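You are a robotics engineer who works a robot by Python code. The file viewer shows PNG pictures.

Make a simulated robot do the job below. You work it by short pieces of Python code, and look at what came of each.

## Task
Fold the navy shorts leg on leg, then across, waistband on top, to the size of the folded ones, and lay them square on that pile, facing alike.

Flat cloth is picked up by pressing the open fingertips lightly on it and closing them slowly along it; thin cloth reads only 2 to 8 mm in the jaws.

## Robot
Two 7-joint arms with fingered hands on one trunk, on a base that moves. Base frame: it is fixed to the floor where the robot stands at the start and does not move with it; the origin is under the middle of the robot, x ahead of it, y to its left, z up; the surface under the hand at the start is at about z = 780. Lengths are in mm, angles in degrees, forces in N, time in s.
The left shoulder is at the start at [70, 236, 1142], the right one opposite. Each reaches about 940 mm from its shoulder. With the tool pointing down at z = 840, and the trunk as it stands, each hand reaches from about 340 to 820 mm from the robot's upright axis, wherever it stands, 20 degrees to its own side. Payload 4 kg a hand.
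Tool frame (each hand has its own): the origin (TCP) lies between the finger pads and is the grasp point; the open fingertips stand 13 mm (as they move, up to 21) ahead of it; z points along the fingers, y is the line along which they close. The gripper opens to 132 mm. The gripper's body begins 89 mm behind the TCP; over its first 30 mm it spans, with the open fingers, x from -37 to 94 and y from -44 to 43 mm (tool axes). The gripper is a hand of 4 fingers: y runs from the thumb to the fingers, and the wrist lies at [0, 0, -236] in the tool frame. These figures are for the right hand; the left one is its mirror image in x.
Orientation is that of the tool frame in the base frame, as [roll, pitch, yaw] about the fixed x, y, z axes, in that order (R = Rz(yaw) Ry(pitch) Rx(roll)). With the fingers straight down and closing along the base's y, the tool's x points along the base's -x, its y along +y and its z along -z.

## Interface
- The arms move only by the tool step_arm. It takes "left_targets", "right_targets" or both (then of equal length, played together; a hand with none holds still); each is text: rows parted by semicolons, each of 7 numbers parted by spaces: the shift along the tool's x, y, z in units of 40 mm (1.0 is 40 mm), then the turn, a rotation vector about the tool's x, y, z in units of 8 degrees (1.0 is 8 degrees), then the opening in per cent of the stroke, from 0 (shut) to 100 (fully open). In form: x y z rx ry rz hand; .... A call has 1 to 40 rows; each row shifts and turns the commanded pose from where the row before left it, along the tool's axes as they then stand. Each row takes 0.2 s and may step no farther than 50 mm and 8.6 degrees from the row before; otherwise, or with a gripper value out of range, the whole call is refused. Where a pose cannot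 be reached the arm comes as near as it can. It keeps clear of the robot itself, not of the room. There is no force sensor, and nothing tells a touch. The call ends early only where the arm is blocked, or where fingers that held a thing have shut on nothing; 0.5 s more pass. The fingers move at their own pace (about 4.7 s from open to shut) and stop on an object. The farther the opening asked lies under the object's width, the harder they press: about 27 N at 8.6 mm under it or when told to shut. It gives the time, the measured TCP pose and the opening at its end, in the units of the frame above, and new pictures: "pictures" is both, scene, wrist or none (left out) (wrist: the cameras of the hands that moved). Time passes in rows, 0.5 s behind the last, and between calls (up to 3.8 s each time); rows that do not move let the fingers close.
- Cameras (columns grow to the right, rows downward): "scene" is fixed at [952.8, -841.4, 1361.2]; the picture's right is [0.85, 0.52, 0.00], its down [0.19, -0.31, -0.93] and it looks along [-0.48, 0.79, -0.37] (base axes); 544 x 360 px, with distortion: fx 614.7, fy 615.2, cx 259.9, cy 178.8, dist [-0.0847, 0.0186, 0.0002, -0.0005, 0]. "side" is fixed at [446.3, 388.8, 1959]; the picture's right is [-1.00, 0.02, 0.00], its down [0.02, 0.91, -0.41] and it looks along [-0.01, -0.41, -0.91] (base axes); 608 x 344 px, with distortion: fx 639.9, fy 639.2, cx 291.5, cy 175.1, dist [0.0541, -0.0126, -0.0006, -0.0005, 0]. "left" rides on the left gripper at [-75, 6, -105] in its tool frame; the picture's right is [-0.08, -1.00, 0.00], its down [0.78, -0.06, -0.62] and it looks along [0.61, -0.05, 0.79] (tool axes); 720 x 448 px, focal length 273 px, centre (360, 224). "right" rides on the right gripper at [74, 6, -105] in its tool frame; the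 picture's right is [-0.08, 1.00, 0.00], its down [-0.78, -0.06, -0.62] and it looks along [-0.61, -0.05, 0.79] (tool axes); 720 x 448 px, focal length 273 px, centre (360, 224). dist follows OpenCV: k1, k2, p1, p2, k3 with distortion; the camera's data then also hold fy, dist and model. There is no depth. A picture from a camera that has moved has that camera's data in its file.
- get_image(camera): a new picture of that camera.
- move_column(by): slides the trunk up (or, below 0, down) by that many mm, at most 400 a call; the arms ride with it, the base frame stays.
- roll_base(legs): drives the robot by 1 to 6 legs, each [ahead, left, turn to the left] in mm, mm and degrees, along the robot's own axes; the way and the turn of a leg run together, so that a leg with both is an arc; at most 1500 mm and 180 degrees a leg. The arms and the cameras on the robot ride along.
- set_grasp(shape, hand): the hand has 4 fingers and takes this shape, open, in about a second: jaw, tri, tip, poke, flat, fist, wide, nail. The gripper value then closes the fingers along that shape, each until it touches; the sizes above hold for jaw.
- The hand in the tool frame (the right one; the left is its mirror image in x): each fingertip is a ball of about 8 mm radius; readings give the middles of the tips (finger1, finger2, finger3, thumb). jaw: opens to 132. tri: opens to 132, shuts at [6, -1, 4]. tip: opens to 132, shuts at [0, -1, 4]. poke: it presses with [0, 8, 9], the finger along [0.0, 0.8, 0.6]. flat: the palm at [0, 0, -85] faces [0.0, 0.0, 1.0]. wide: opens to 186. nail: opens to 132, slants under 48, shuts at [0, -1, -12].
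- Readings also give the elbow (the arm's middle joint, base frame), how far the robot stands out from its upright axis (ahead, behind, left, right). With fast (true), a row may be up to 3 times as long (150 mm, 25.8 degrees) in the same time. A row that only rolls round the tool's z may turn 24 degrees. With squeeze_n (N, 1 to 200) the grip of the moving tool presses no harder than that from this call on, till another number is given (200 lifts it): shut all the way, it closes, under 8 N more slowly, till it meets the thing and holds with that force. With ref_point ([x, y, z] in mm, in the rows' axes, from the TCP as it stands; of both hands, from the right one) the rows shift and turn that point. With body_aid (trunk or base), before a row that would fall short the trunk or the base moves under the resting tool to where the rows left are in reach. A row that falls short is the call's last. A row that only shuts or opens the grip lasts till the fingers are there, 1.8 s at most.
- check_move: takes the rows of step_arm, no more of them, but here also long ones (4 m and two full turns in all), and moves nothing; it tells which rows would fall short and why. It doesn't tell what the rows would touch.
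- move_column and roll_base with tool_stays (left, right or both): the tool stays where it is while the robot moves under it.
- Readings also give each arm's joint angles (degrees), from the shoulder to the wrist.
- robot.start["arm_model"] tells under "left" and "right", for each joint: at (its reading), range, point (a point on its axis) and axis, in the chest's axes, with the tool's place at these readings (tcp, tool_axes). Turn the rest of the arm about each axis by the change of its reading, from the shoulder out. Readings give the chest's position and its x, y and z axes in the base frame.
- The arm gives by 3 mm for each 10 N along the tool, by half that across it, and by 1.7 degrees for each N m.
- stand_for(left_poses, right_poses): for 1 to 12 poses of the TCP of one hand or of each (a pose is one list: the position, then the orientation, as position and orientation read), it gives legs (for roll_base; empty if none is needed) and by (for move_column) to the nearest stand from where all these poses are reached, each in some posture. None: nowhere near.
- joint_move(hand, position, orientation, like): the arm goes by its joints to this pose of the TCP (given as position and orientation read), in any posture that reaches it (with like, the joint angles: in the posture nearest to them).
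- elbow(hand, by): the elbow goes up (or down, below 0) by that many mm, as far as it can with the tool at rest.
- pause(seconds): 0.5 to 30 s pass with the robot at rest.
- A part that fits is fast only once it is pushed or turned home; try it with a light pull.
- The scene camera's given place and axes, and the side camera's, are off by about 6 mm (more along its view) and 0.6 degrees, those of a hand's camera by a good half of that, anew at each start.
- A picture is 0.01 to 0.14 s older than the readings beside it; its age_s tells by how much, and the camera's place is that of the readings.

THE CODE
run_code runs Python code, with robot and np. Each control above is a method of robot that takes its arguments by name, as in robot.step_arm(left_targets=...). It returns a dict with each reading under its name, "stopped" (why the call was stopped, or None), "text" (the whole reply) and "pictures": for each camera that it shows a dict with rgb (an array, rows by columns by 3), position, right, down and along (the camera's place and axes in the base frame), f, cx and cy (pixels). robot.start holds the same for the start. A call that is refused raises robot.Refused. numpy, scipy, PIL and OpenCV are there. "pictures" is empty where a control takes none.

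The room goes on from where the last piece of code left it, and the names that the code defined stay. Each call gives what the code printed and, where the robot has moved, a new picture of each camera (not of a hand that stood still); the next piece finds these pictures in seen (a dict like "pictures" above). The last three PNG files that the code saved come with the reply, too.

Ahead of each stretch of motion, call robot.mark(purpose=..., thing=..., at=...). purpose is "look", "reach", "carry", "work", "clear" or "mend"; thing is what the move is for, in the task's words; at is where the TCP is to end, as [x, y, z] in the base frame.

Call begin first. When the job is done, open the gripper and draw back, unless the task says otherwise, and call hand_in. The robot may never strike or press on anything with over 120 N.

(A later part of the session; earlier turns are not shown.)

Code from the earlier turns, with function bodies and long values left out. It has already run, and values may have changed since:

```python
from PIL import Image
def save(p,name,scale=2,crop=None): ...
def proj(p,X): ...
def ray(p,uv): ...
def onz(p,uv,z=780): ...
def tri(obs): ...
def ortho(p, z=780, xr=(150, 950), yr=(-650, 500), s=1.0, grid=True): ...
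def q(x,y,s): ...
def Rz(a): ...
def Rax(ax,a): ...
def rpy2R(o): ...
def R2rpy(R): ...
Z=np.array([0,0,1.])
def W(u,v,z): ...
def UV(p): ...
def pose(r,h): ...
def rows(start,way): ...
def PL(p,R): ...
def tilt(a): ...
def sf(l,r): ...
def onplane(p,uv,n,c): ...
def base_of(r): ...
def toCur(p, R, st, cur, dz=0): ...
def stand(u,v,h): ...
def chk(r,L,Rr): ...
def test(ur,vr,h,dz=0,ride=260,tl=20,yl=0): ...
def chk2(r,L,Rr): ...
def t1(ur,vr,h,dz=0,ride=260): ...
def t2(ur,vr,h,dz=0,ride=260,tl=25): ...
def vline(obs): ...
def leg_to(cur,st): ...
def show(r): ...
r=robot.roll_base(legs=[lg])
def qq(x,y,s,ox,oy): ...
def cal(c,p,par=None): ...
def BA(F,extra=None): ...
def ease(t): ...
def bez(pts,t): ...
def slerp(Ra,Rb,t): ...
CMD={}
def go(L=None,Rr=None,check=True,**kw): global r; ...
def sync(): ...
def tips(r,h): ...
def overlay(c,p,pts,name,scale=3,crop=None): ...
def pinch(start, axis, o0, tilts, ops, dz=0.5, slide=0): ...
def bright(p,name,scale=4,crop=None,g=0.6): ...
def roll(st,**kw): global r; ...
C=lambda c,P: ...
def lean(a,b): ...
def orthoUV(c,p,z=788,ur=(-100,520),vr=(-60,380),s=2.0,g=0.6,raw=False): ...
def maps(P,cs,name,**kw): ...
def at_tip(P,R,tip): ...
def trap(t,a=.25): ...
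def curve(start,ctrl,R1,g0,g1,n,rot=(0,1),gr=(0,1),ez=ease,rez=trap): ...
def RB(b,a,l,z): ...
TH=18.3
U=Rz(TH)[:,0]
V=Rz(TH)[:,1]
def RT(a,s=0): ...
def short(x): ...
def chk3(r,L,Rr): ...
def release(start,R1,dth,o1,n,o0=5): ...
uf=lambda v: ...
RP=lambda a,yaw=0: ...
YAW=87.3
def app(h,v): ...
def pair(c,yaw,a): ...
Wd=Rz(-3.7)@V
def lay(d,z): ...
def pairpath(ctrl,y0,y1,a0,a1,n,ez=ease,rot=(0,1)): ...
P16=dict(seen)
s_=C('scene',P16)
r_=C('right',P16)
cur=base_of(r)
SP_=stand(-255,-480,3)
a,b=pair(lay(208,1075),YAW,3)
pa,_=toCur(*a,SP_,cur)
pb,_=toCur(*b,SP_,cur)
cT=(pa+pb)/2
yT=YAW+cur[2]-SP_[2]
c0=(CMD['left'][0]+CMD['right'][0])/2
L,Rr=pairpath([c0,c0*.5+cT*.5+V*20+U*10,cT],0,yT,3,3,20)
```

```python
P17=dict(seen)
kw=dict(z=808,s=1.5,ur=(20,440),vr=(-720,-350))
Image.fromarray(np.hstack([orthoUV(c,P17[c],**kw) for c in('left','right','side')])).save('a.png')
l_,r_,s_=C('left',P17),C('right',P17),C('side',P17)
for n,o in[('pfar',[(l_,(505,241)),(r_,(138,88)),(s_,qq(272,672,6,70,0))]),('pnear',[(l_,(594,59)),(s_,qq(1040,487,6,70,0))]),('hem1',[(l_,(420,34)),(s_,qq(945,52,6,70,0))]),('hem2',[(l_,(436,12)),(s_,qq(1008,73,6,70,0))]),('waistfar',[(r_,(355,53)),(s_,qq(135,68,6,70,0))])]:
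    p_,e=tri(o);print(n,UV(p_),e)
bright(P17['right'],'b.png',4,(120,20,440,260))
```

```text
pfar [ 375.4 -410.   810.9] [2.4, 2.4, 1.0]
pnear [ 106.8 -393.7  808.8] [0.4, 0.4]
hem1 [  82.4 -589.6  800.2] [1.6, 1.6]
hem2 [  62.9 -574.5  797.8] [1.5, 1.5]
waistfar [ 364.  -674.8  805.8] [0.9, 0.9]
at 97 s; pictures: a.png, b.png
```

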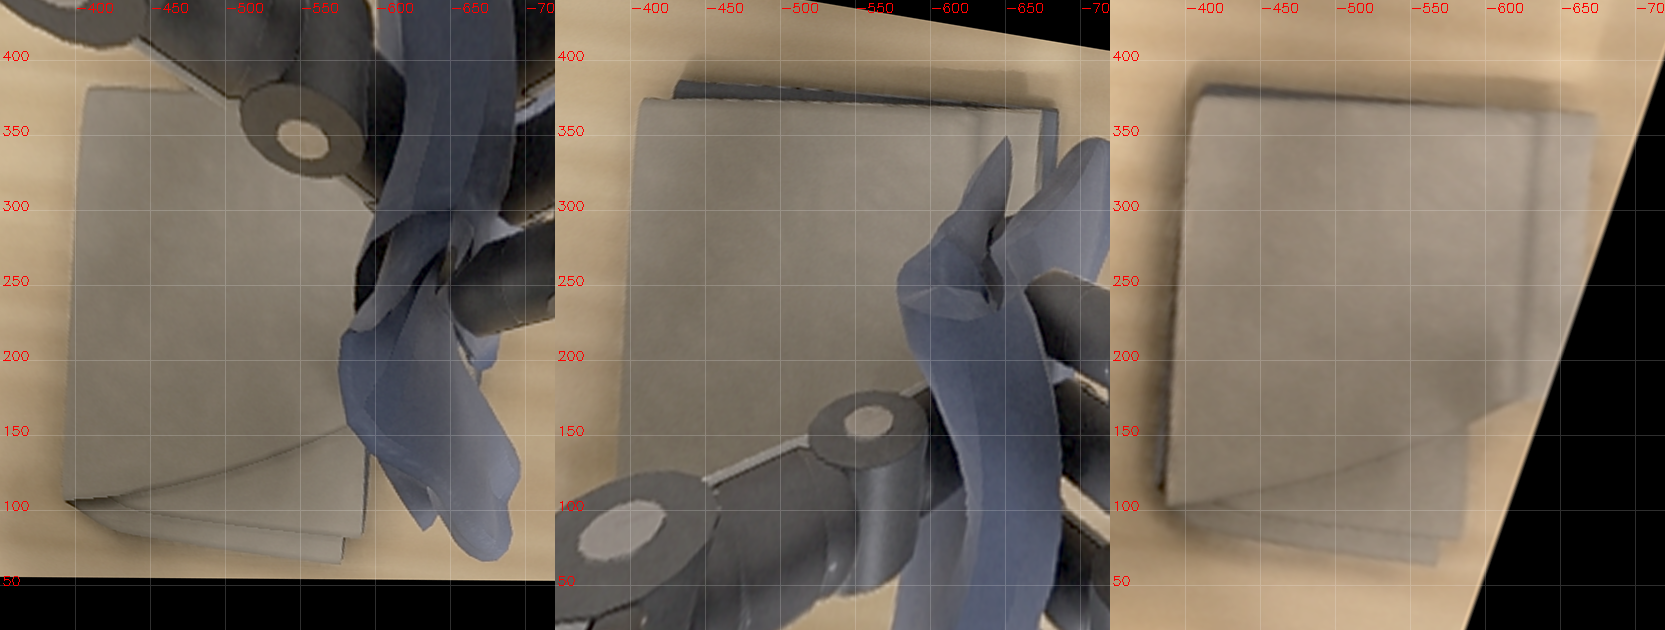

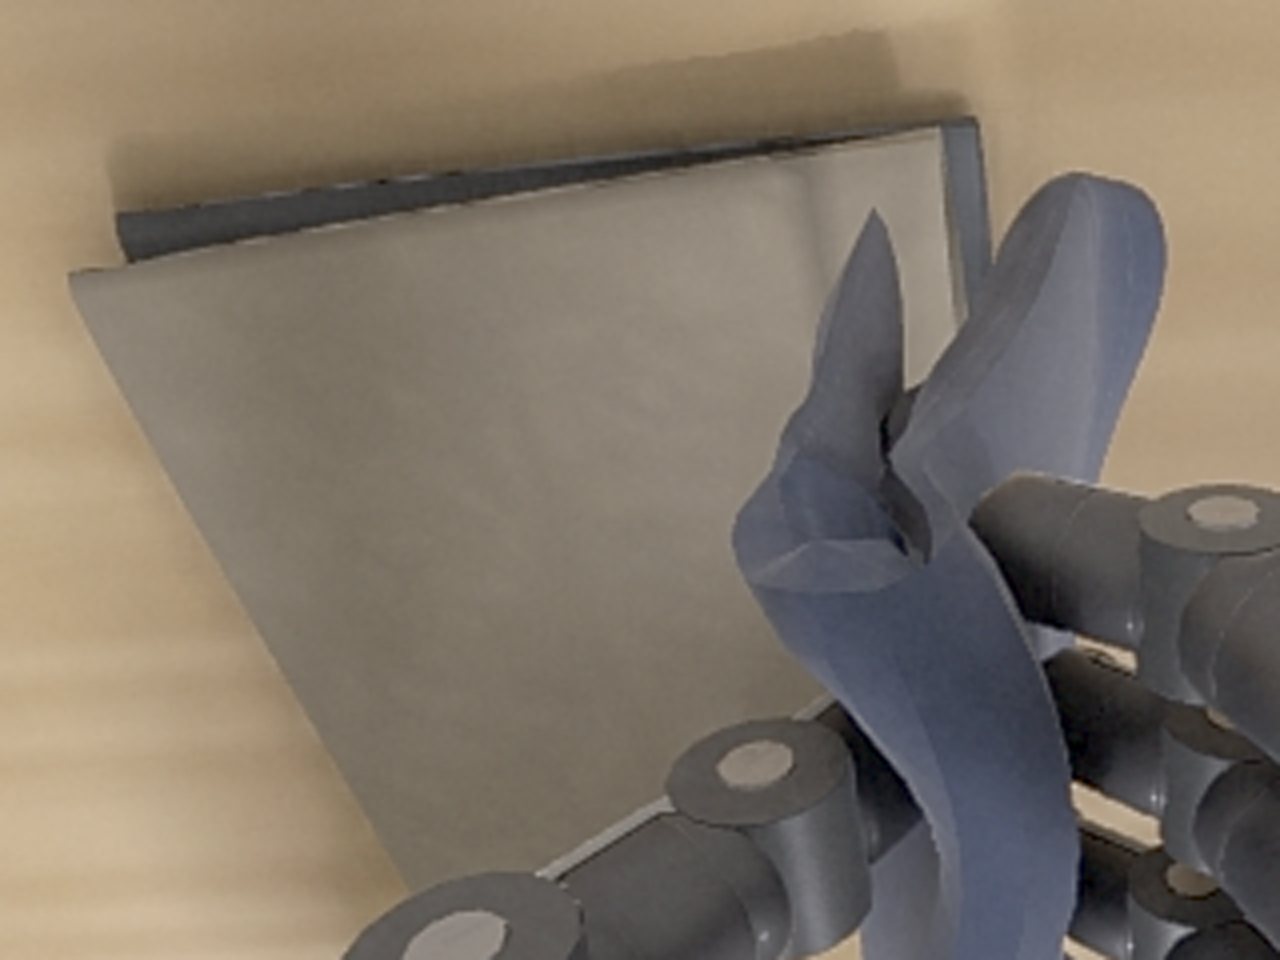

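```python
YAW2=88.5;CF=W(241,-444,0)
c0=(CMD['left'][0]+CMD['right'][0])/2
y0=np.degrees(np.arctan2(*(CMD['left'][0]-CMD['right'][0])[[1,0]]))%360-TH-90+2.5;print(y0)
L,Rr=pairpath([c0,lay(197,1030),lay(165,1005),lay(108,945)],y0,YAW2,3,8,13,rot=(0,.5))
print([UV((a[0]+b[0])/2) for a,b in zip(L,Rr)])
go(L,Rr)
```

```text
87.28258813306442
[array([ 235.3, -651.4, 1071.7]), array([ 234.4, -649.5, 1065.7]), array([ 233.2, -646.2, 1057. ]), array([ 232. , -641.1, 1046.4]), array([ 231.2, -633.8, 1034.7]), array([ 230.7, -624.4, 1022.1]), array([ 230.8, -613. , 1008.8]), array([ 231.2, -600.1,  994.9]), array([ 231.9, -586.5,  980.9]), array([ 232.6, -573.5,  967.5]), array([ 233.3, -562.3,  956.1]), array([ 233.8, -554.6,  948. ]), array([ 234. , -551.8,  945. ])]
t 104.1 stopped None base [218.9, -530.6, 21.7] [-253.  -480.4] chest z 1142.1
left [609.2, -468.5, 945.4] [ 137.1 -544.   945.4] [171.8, -0.2, 14.6] open 12.9 
   tips [[-23.3, 10.4, 3.4], [0.0, 15.1, 4.9], [22.5, 10.6, 3.8], [-0.5, -9.1, -0.3]] 
   q [123.7, 5.7, -103.2, 112.4, -59.0, 25.0, 105.1]
right [796.9, -419.5, 945.8] [ 330.7 -556.5  945.8] [172.4, -0.1, 14.8] open 8.7 
   tips [[23.0, 9.8, 4.0], [0.2, 14.3, 6.3], [-23.1, 8.3, 4.1], [-0.2, -9.6, 0.3]] 
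   q [127.9, 6.7, -132.0, 85.2, -66.1, 38.7, -102.9]
left err [-0.4  0.9  0.4] [-0.1 -0.2 -0.2]
right err [-0.9  1.9  0.8] [0.4 0.  0. ]
at 104 s; pictures: scene, right, left, side
```

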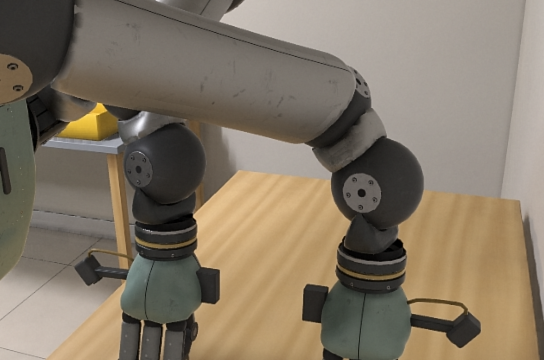

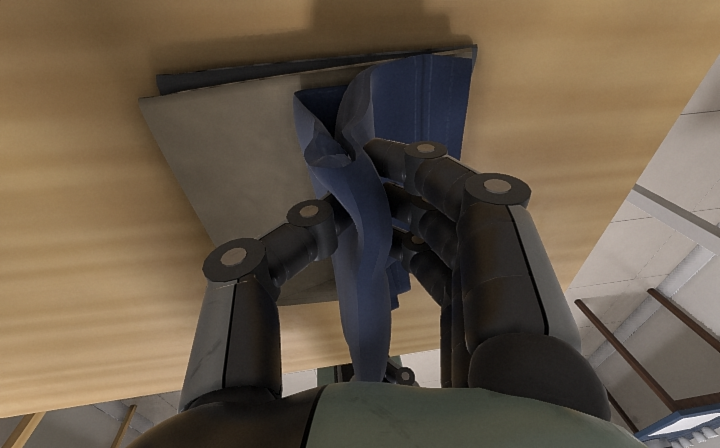

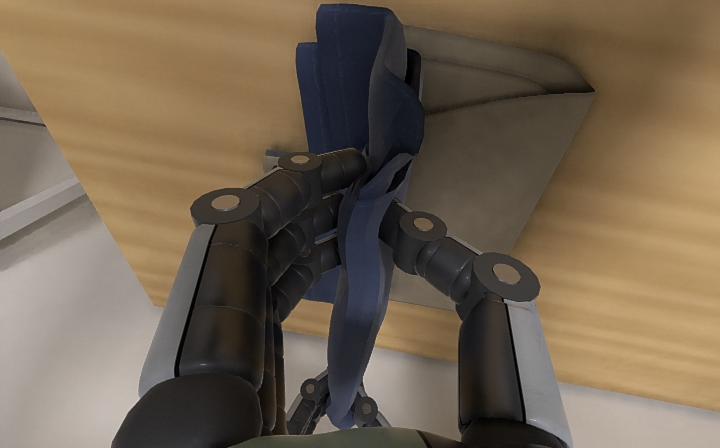

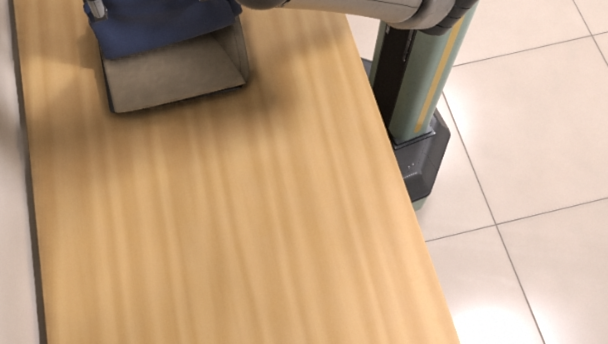

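```python
P18=dict(seen)
kw=dict(z=812,s=1.8,ur=(20,440),vr=(-720,-350))
Image.fromarray(np.hstack([orthoUV(c,P18[c],**kw) for c in('left','right')])).save('a.png')
bright(P18['right'],'b.png',4,(240,30,520,320),g=.5);bright(P18['left'],'c.png',3.5,(240,0,600,320),g=.5)
```

```text
at 104 s; pictures: a.png, b.png, c.png
```

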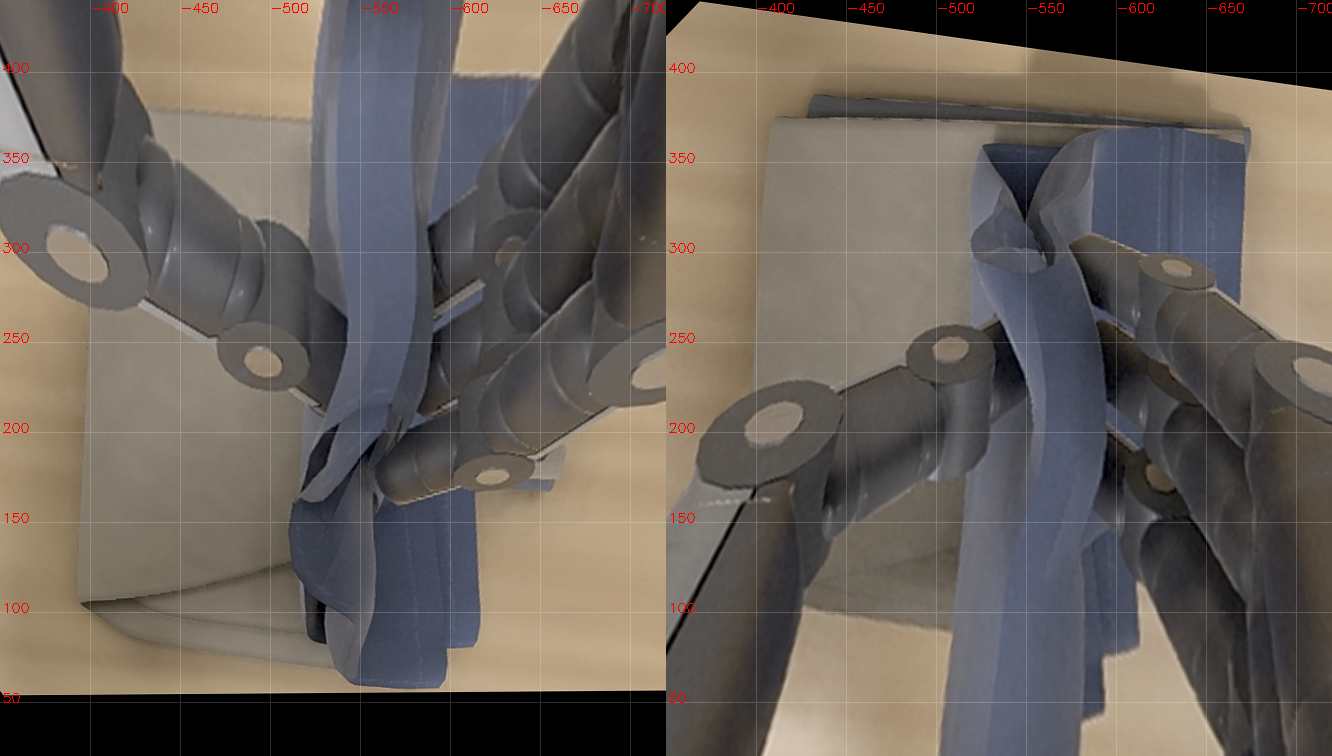

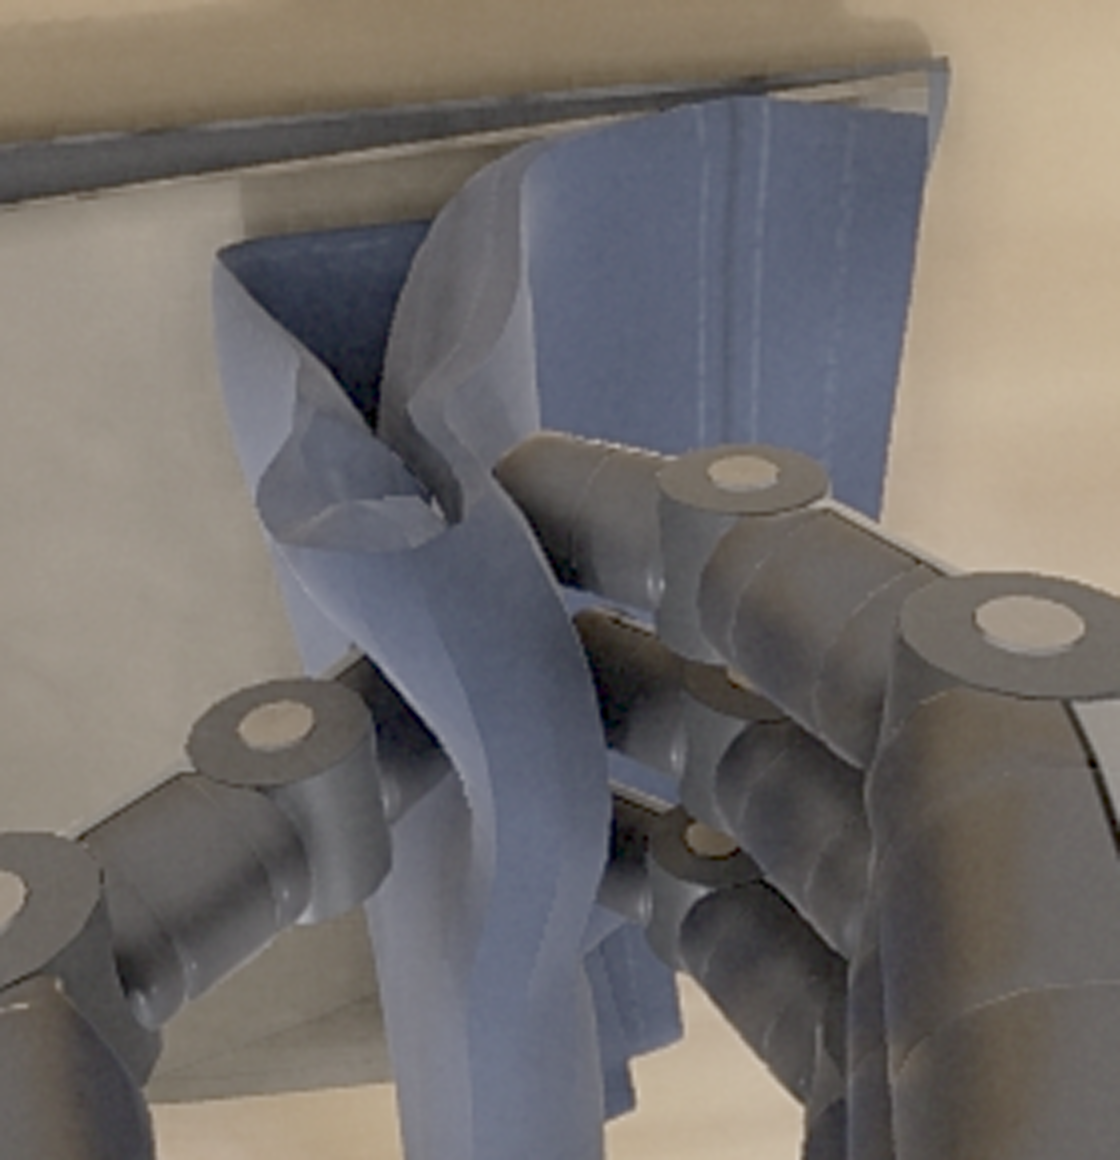

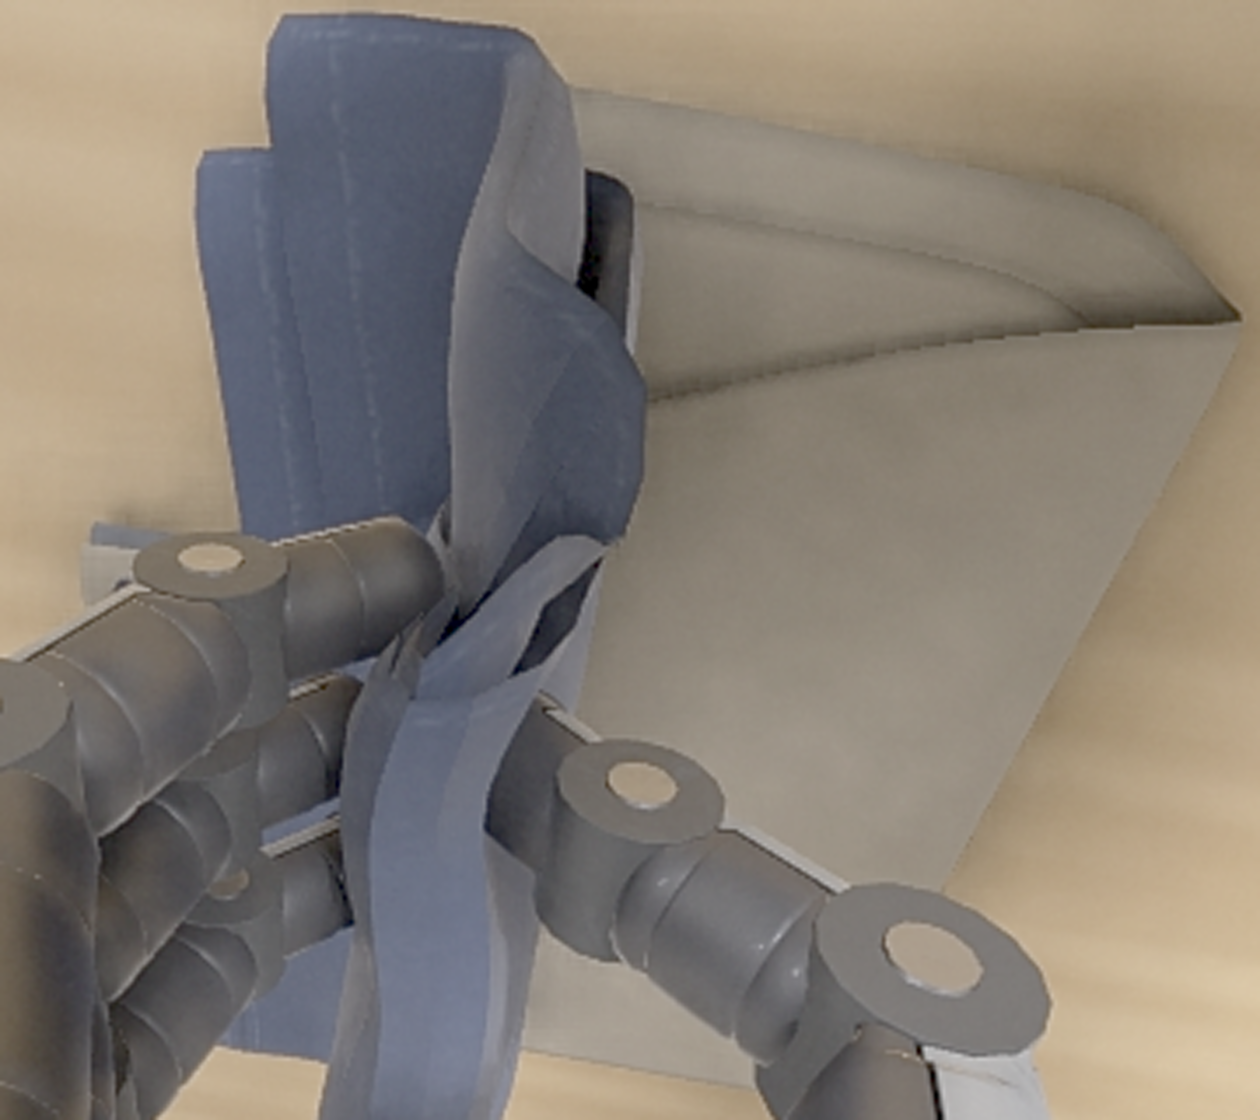

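```python
c0=(CMD['left'][0]+CMD['right'][0])/2
L,Rr=pairpath([c0,lay(25,890),lay(0,833)],YAW2,YAW2,8,16,13)
go(L,Rr)
for h in('left','right'): print([UV(t) for t in tips(r,h)])
```

```text
t 107.2 stopped None base [218.9, -530.6, 21.7] [-253.  -480.4] chest z 1141.4
left [581.3, -362.3, 835.3] [ 143.9 -434.5  835.3] [163.9, -0.4, 14.8] open 12.2 
   tips [[-23.3, 10.4, 3.4], [0.0, 15.1, 4.9], [23.3, 11.5, 4.5], [0.0, -9.4, 0.8]] 
   q [112.3, 26.6, -117.0, 125.1, -49.2, 6.7, 90.4]
right [768.7, -314.4, 835.9] [ 336.9 -447.8  835.9] [164.1, -0.3, 14.6] open 8.7 
   tips [[23.0, 9.8, 4.0], [0.2, 14.3, 6.3], [-23.3, 9.9, 4.3], [-0.2, -9.6, 0.3]] 
   q [110.1, -18.8, -137.8, 57.6, -70.3, 41.4, -102.8]
left err [-1.1  2.6  2.3] [ 0.  -0.4 -0. ]
right err [-1.9  2.5  2.9] [ 0.2 -0.3 -0.2]
[array([ 120. , -443.9,  834.8]), array([ 143. , -450.3,  834.8]), array([ 166.4, -448.1,  834.3]), array([ 144.5, -425.7,  831.9])]
[array([ 359.2, -459.8,  834.9]), array([ 336.1, -463.3,  833.8]), array([ 313. , -457. ,  834.4]), array([ 337.3, -438.7,  833. ])]
at 107 s; pictures: scene, right, left, side
```

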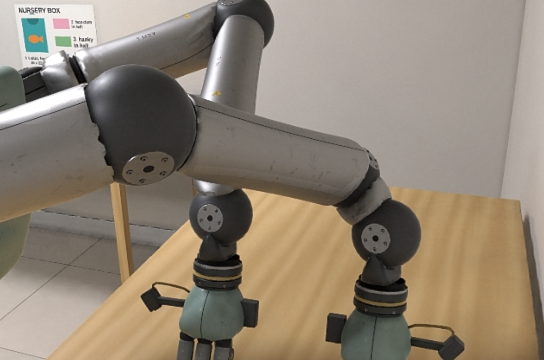

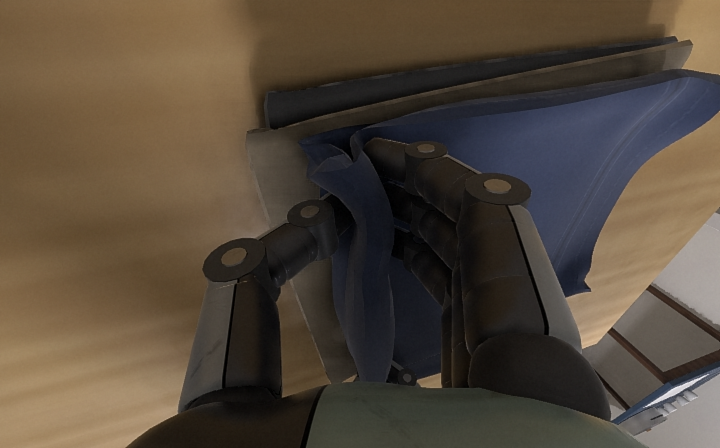

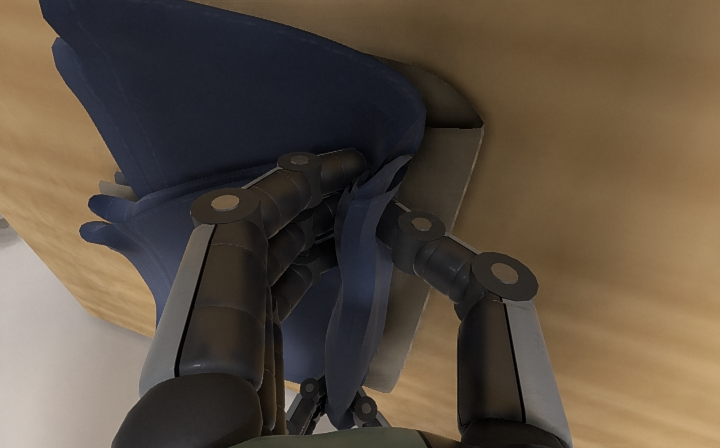

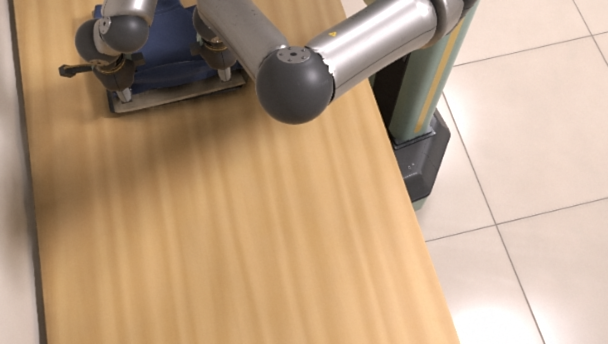

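```python
P19=dict(seen)
kw=dict(z=818,s=1.8,ur=(20,440),vr=(-720,-350),g=.5)
Image.fromarray(np.hstack([orthoUV(c,P19[c],**kw) for c in('left','right')])).save('a.png')
bright(P19['right'],'b.png',3,(230,20,720,320),g=.5);bright(P19['left'],'c.png',3,(30,0,510,320),g=.5)
```

```text
at 107 s; pictures: a.png, b.png, c.png
```

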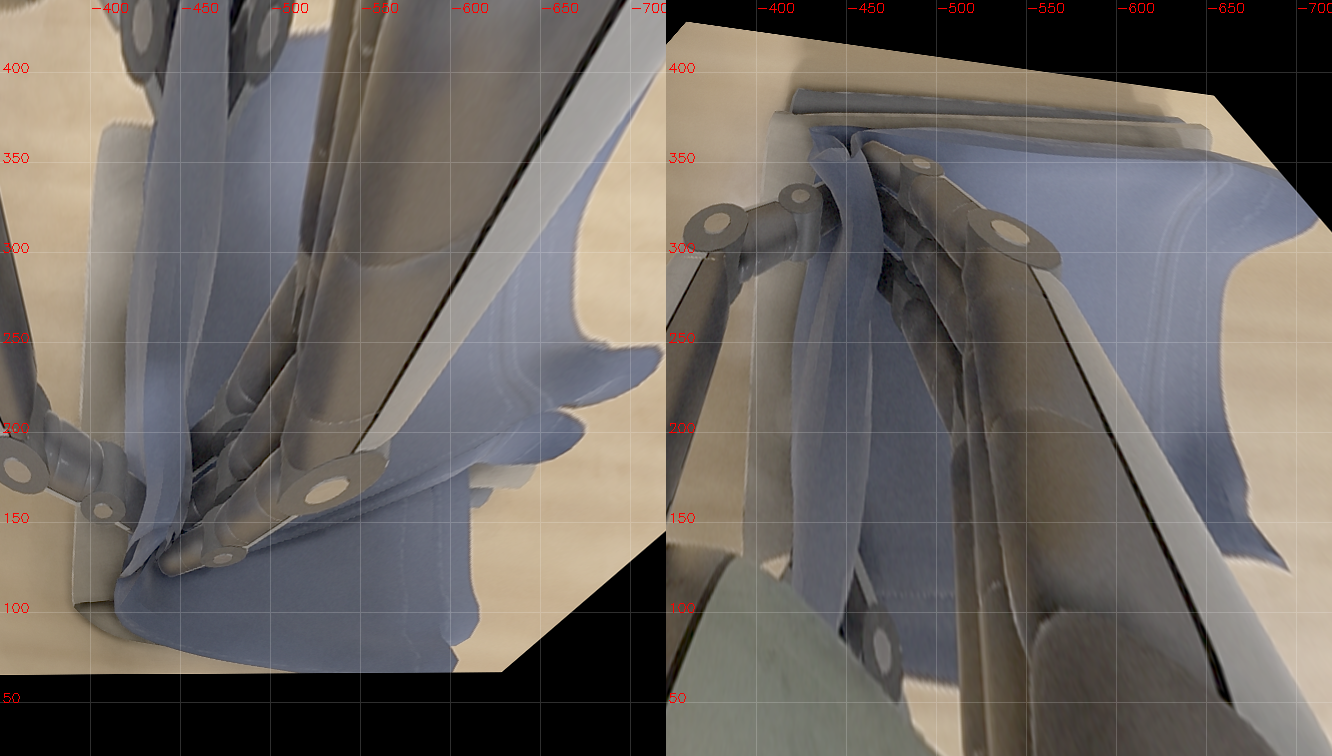

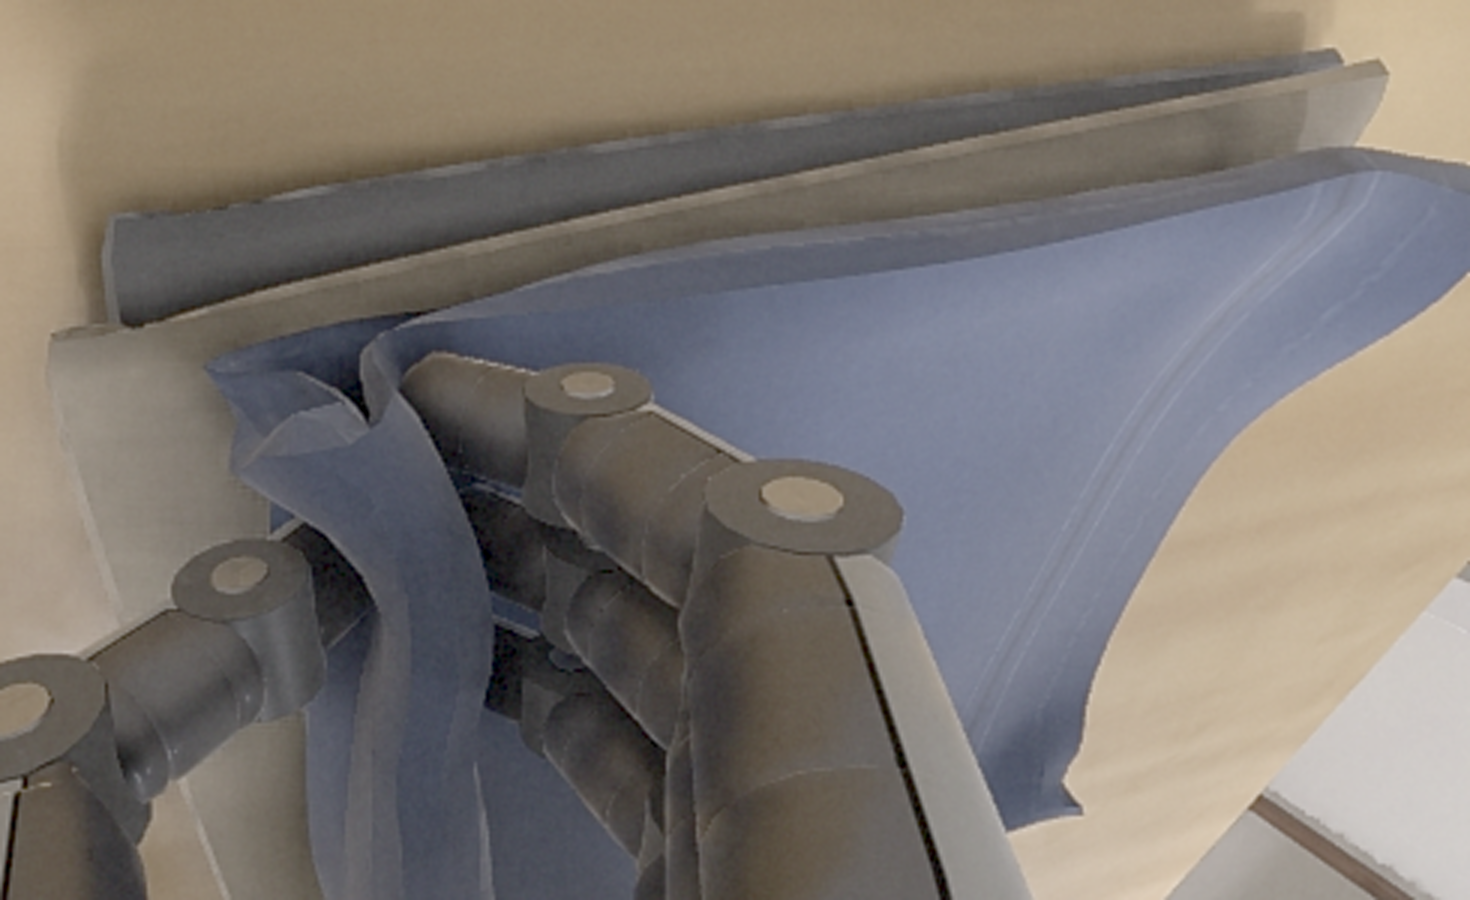

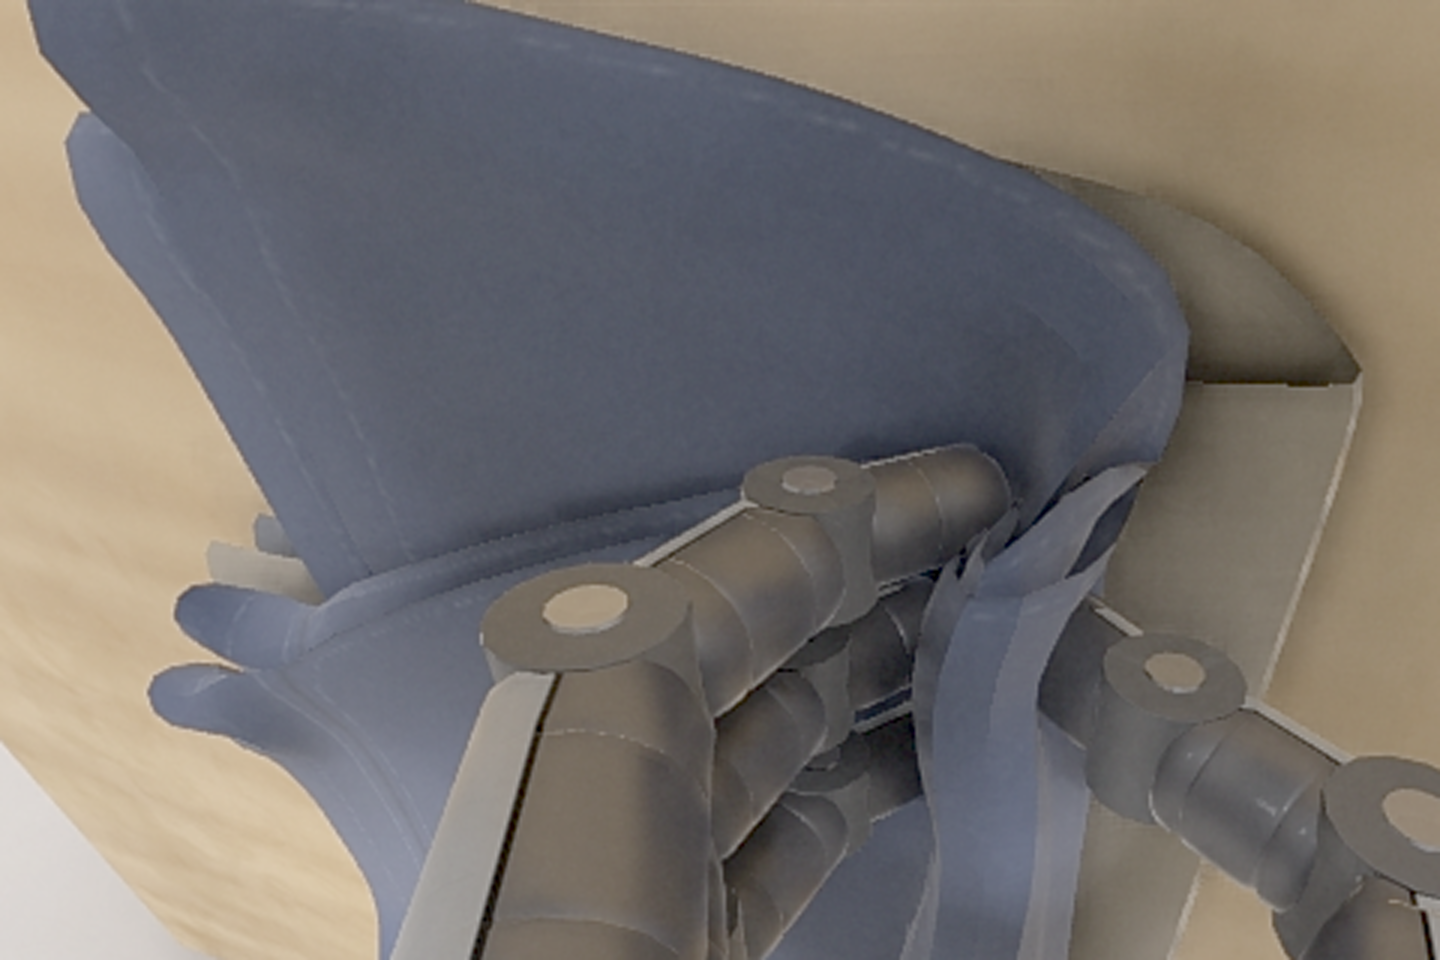

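```python
ops=[16,21,26,31,36,41,46,51,56,61,66,66];tl=np.array([14.5,13,11.5,10.3,9.3,8.4,7.6,7,6.5,6,5.6,5.6])-16
ax=Rz(YAW2-2)@V
L=pinch(CMD['left'],ax,11,tl,ops,dz=1);Rr=pinch(CMD['right'],ax,11,tl,ops,dz=1)
print([UV(a[0]+a[1]@np.array([0,-9.5-o/2,3])) for a,o in zip(L,ops)])
robot.mark(purpose='clear',thing='folded navy shorts, let go on the pile',at=[*map(float,Rr[-1][0].round())])
go(L,Rr)
```

```text
[array([ 145.3, -418.7,  826.5]), array([ 145.6, -413.7,  826.2]), array([ 145.9, -408.6,  826.2]), array([ 146.2, -403.6,  826.2]), array([ 146.5, -398.5,  826.2]), array([ 146.8, -393.5,  826.3]), array([ 147.1, -388.5,  826.5]), array([ 147.4, -383.4,  826.6]), array([ 147.7, -378.4,  826.6]), array([ 148. , -373.4,  826.7]), array([ 148.3, -368.4,  826.8]), array([ 148.3, -368.4,  826.8])]
t 111.1 stopped None base [218.9, -530.6, 21.7] [-253.  -480.4] chest z 1141.2
left [573.9, -337.8, 834.1] [ 144.6 -408.9  834.1] [174.0, 0.1, 14.6] open 65.7 
   tips [[-22.5, 41.0, 4.7], [-0.6, 40.4, 4.7], [23.8, 40.7, 4.8], [-0.9, -42.1, 4.7]] 
   q [115.1, 21.2, -117.6, 124.0, -56.4, 9.4, 93.5]
right [762.3, -290.0, 834.5] [ 338.5 -422.6  834.5] [174.3, 0.2, 15.0] open 66.1 
   tips [[22.6, 40.8, 5.7], [-0.4, 42.9, 4.7], [-23.7, 41.6, 4.7], [-0.7, -42.0, 3.7]] 
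   q [110.2, -11.0, -129.7, 64.0, -64.3, 35.3, -98.9]
left err [-1.6  1.   0.2] [-0.4 -0.  -0.2]
right err [-1.4  0.9  0.6] [-0.1  0.2  0.2]
at 111 s; pictures: scene, right, left, side
```

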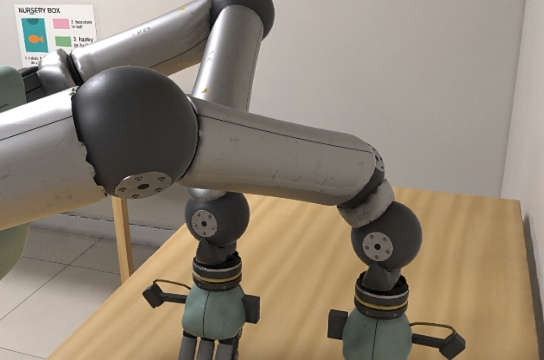

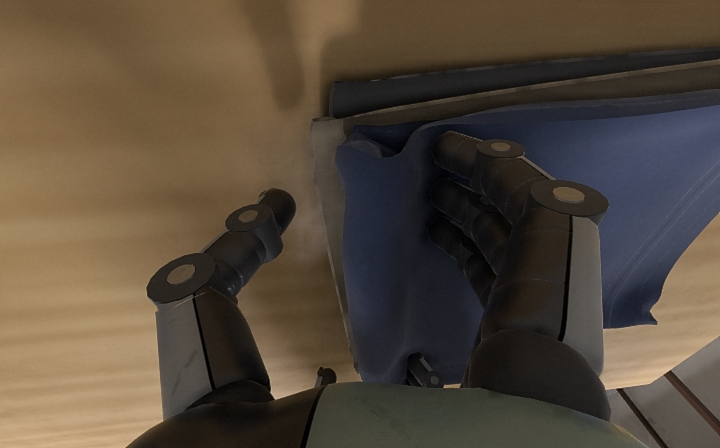

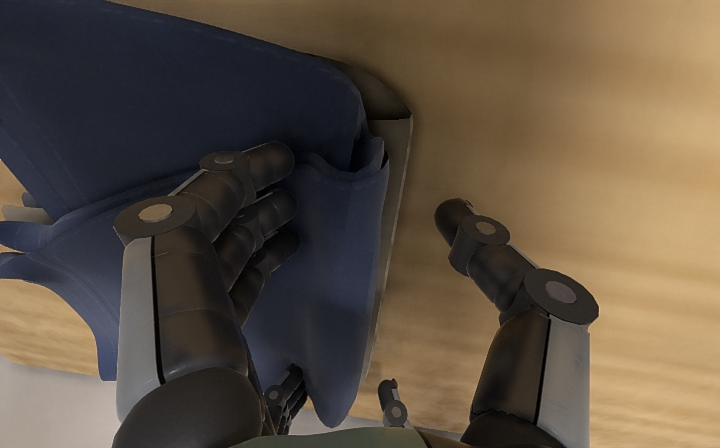

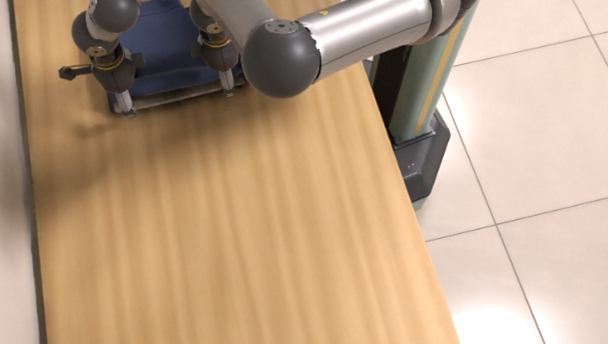

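```python
def up(h):
    p=CMD[h][0];return curve(CMD[h],[p+Z*70-Wd*12,p+Z*150-Wd*40,p+Z*200-Wd*110],RP(0,YAW2-2),50,100,14,gr=(.15,1))
L=up('left');Rr=up('right')
robot.mark(purpose='clear',thing='folded navy shorts on the pile',at=[*map(float,Rr[-1][0].round())])
go(L,Rr)
```

```text
t 115.4 stopped None base [218.9, -530.6, 21.7] [-253.  -480.4] chest z 1142.7
left [602.2, -443.4, 1033.7] [ 138.3 -518.  1033.7] [179.9, 0.2, 14.8] open 131.5 
   tips [[-22.8, 73.8, 5.1], [0.4, 73.9, 5.8], [22.5, 73.7, 5.4], [0.6, -76.4, 2.9]] 
   q [135.6, 4.0, -100.9, 106.1, -68.1, 41.4, 99.2]
right [789.7, -395.9, 1034.2] [ 331.2 -531.8 1034.2] [179.8, 0.0, 14.7] open 131.9 
   tips [[22.5, 74.6, 4.6], [0.9, 74.5, 5.1], [-23.4, 73.9, 5.2], [-0.2, -75.7, 3.6]] 
   q [133.4, 9.0, -126.3, 80.5, -71.0, 46.3, -107.8]
left err [-1.   1.9 -0.2] [-0.1  0.2  0. ]
right err [-1.7  1.4  0.3] [-0.2 -0.1 -0.1]
at 115 s; pictures: scene, right, left, side
```

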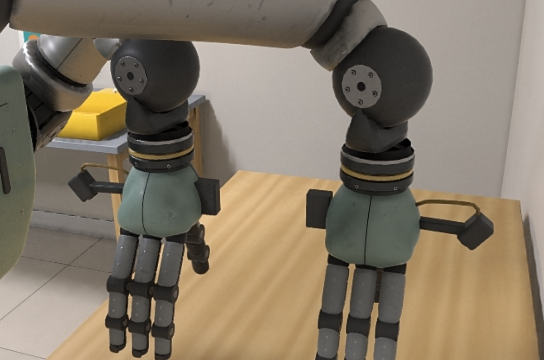

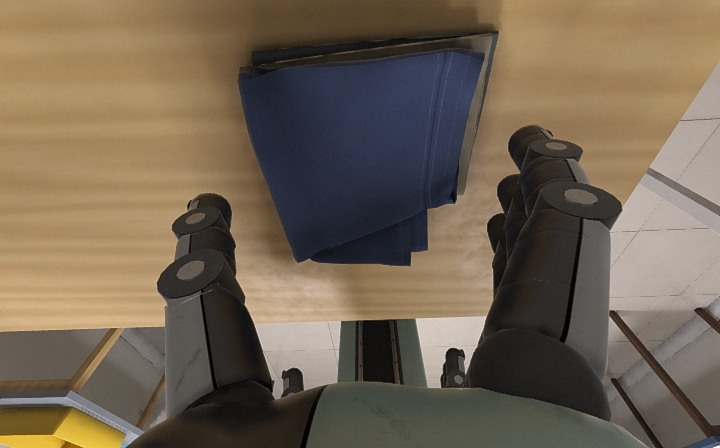

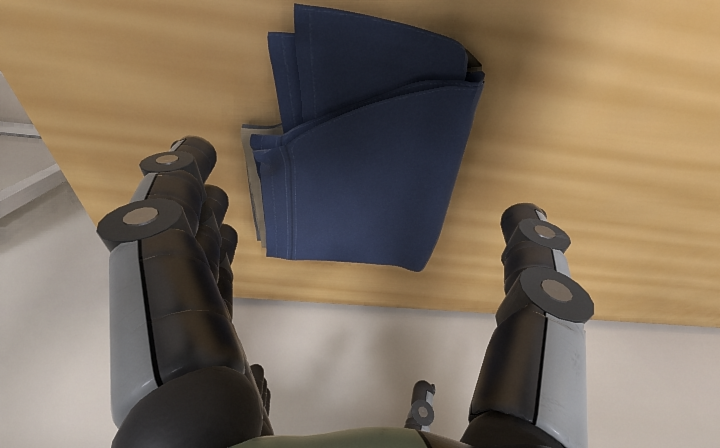

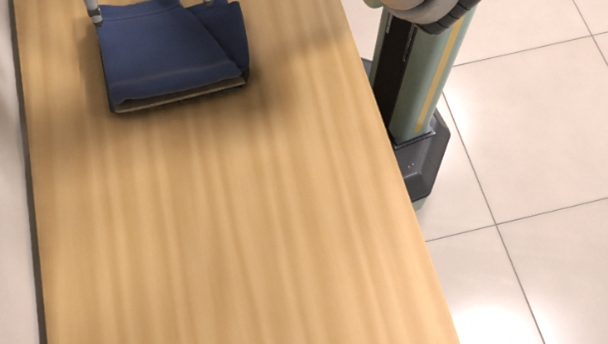

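```python
P20=dict(seen)
l_,r_,s_=C('left',P20),C('right',P20),C('side',P20)
for n,o in[('fold far',[(l_,(421,270)),(r_,(240,76))]),('fold near',[(l_,(485,74)),(r_,(298,262))]),('waist far',[(l_,(266,255)),(r_,(484,54))]),('waist near',[(l_,(251,135)),(r_,(455,203))]),('hem up',[(l_,(294,4)),(r_,(411,266))]),('hem low',[(l_,(268,32)),(r_,(427,250))]),('pile waist near',[(l_,(241,129)),(r_,(464,194))])]:
    p_,e=tri(o);print(n,UV(p_),e)
kw=dict(z=822,s=1.8,ur=(20,440),vr=(-720,-350),g=.6)
Image.fromarray(np.hstack([orthoUV(c,P20[c],**kw) for c in('left','right')])).save('a.png')
bright(P20['side'],'b.png',7,(80,0,270,125));bright(P20['left'],'c.png',4,(220,0,510,290))
```

```text
fold far [ 372.1 -424.   853.2] [0.4, 0.4]
fold near [ 109.2 -401.1  842.3] [0.6, 0.6]
waist far [ 354.8 -656.   842.6] [2.0, 2.0]
waist near [ 177.2 -643.6  829.1] [0.5, 0.5]
hem up [  59.5 -579.1  829.6] [0.1, 0.1]
hem low [  80.7 -608.4  817.8] [0.8, 0.8]
pile waist near [ 177.1 -661.5  810. ] [0.6, 0.6]
at 115 s; pictures: a.png, b.png, c.png
```

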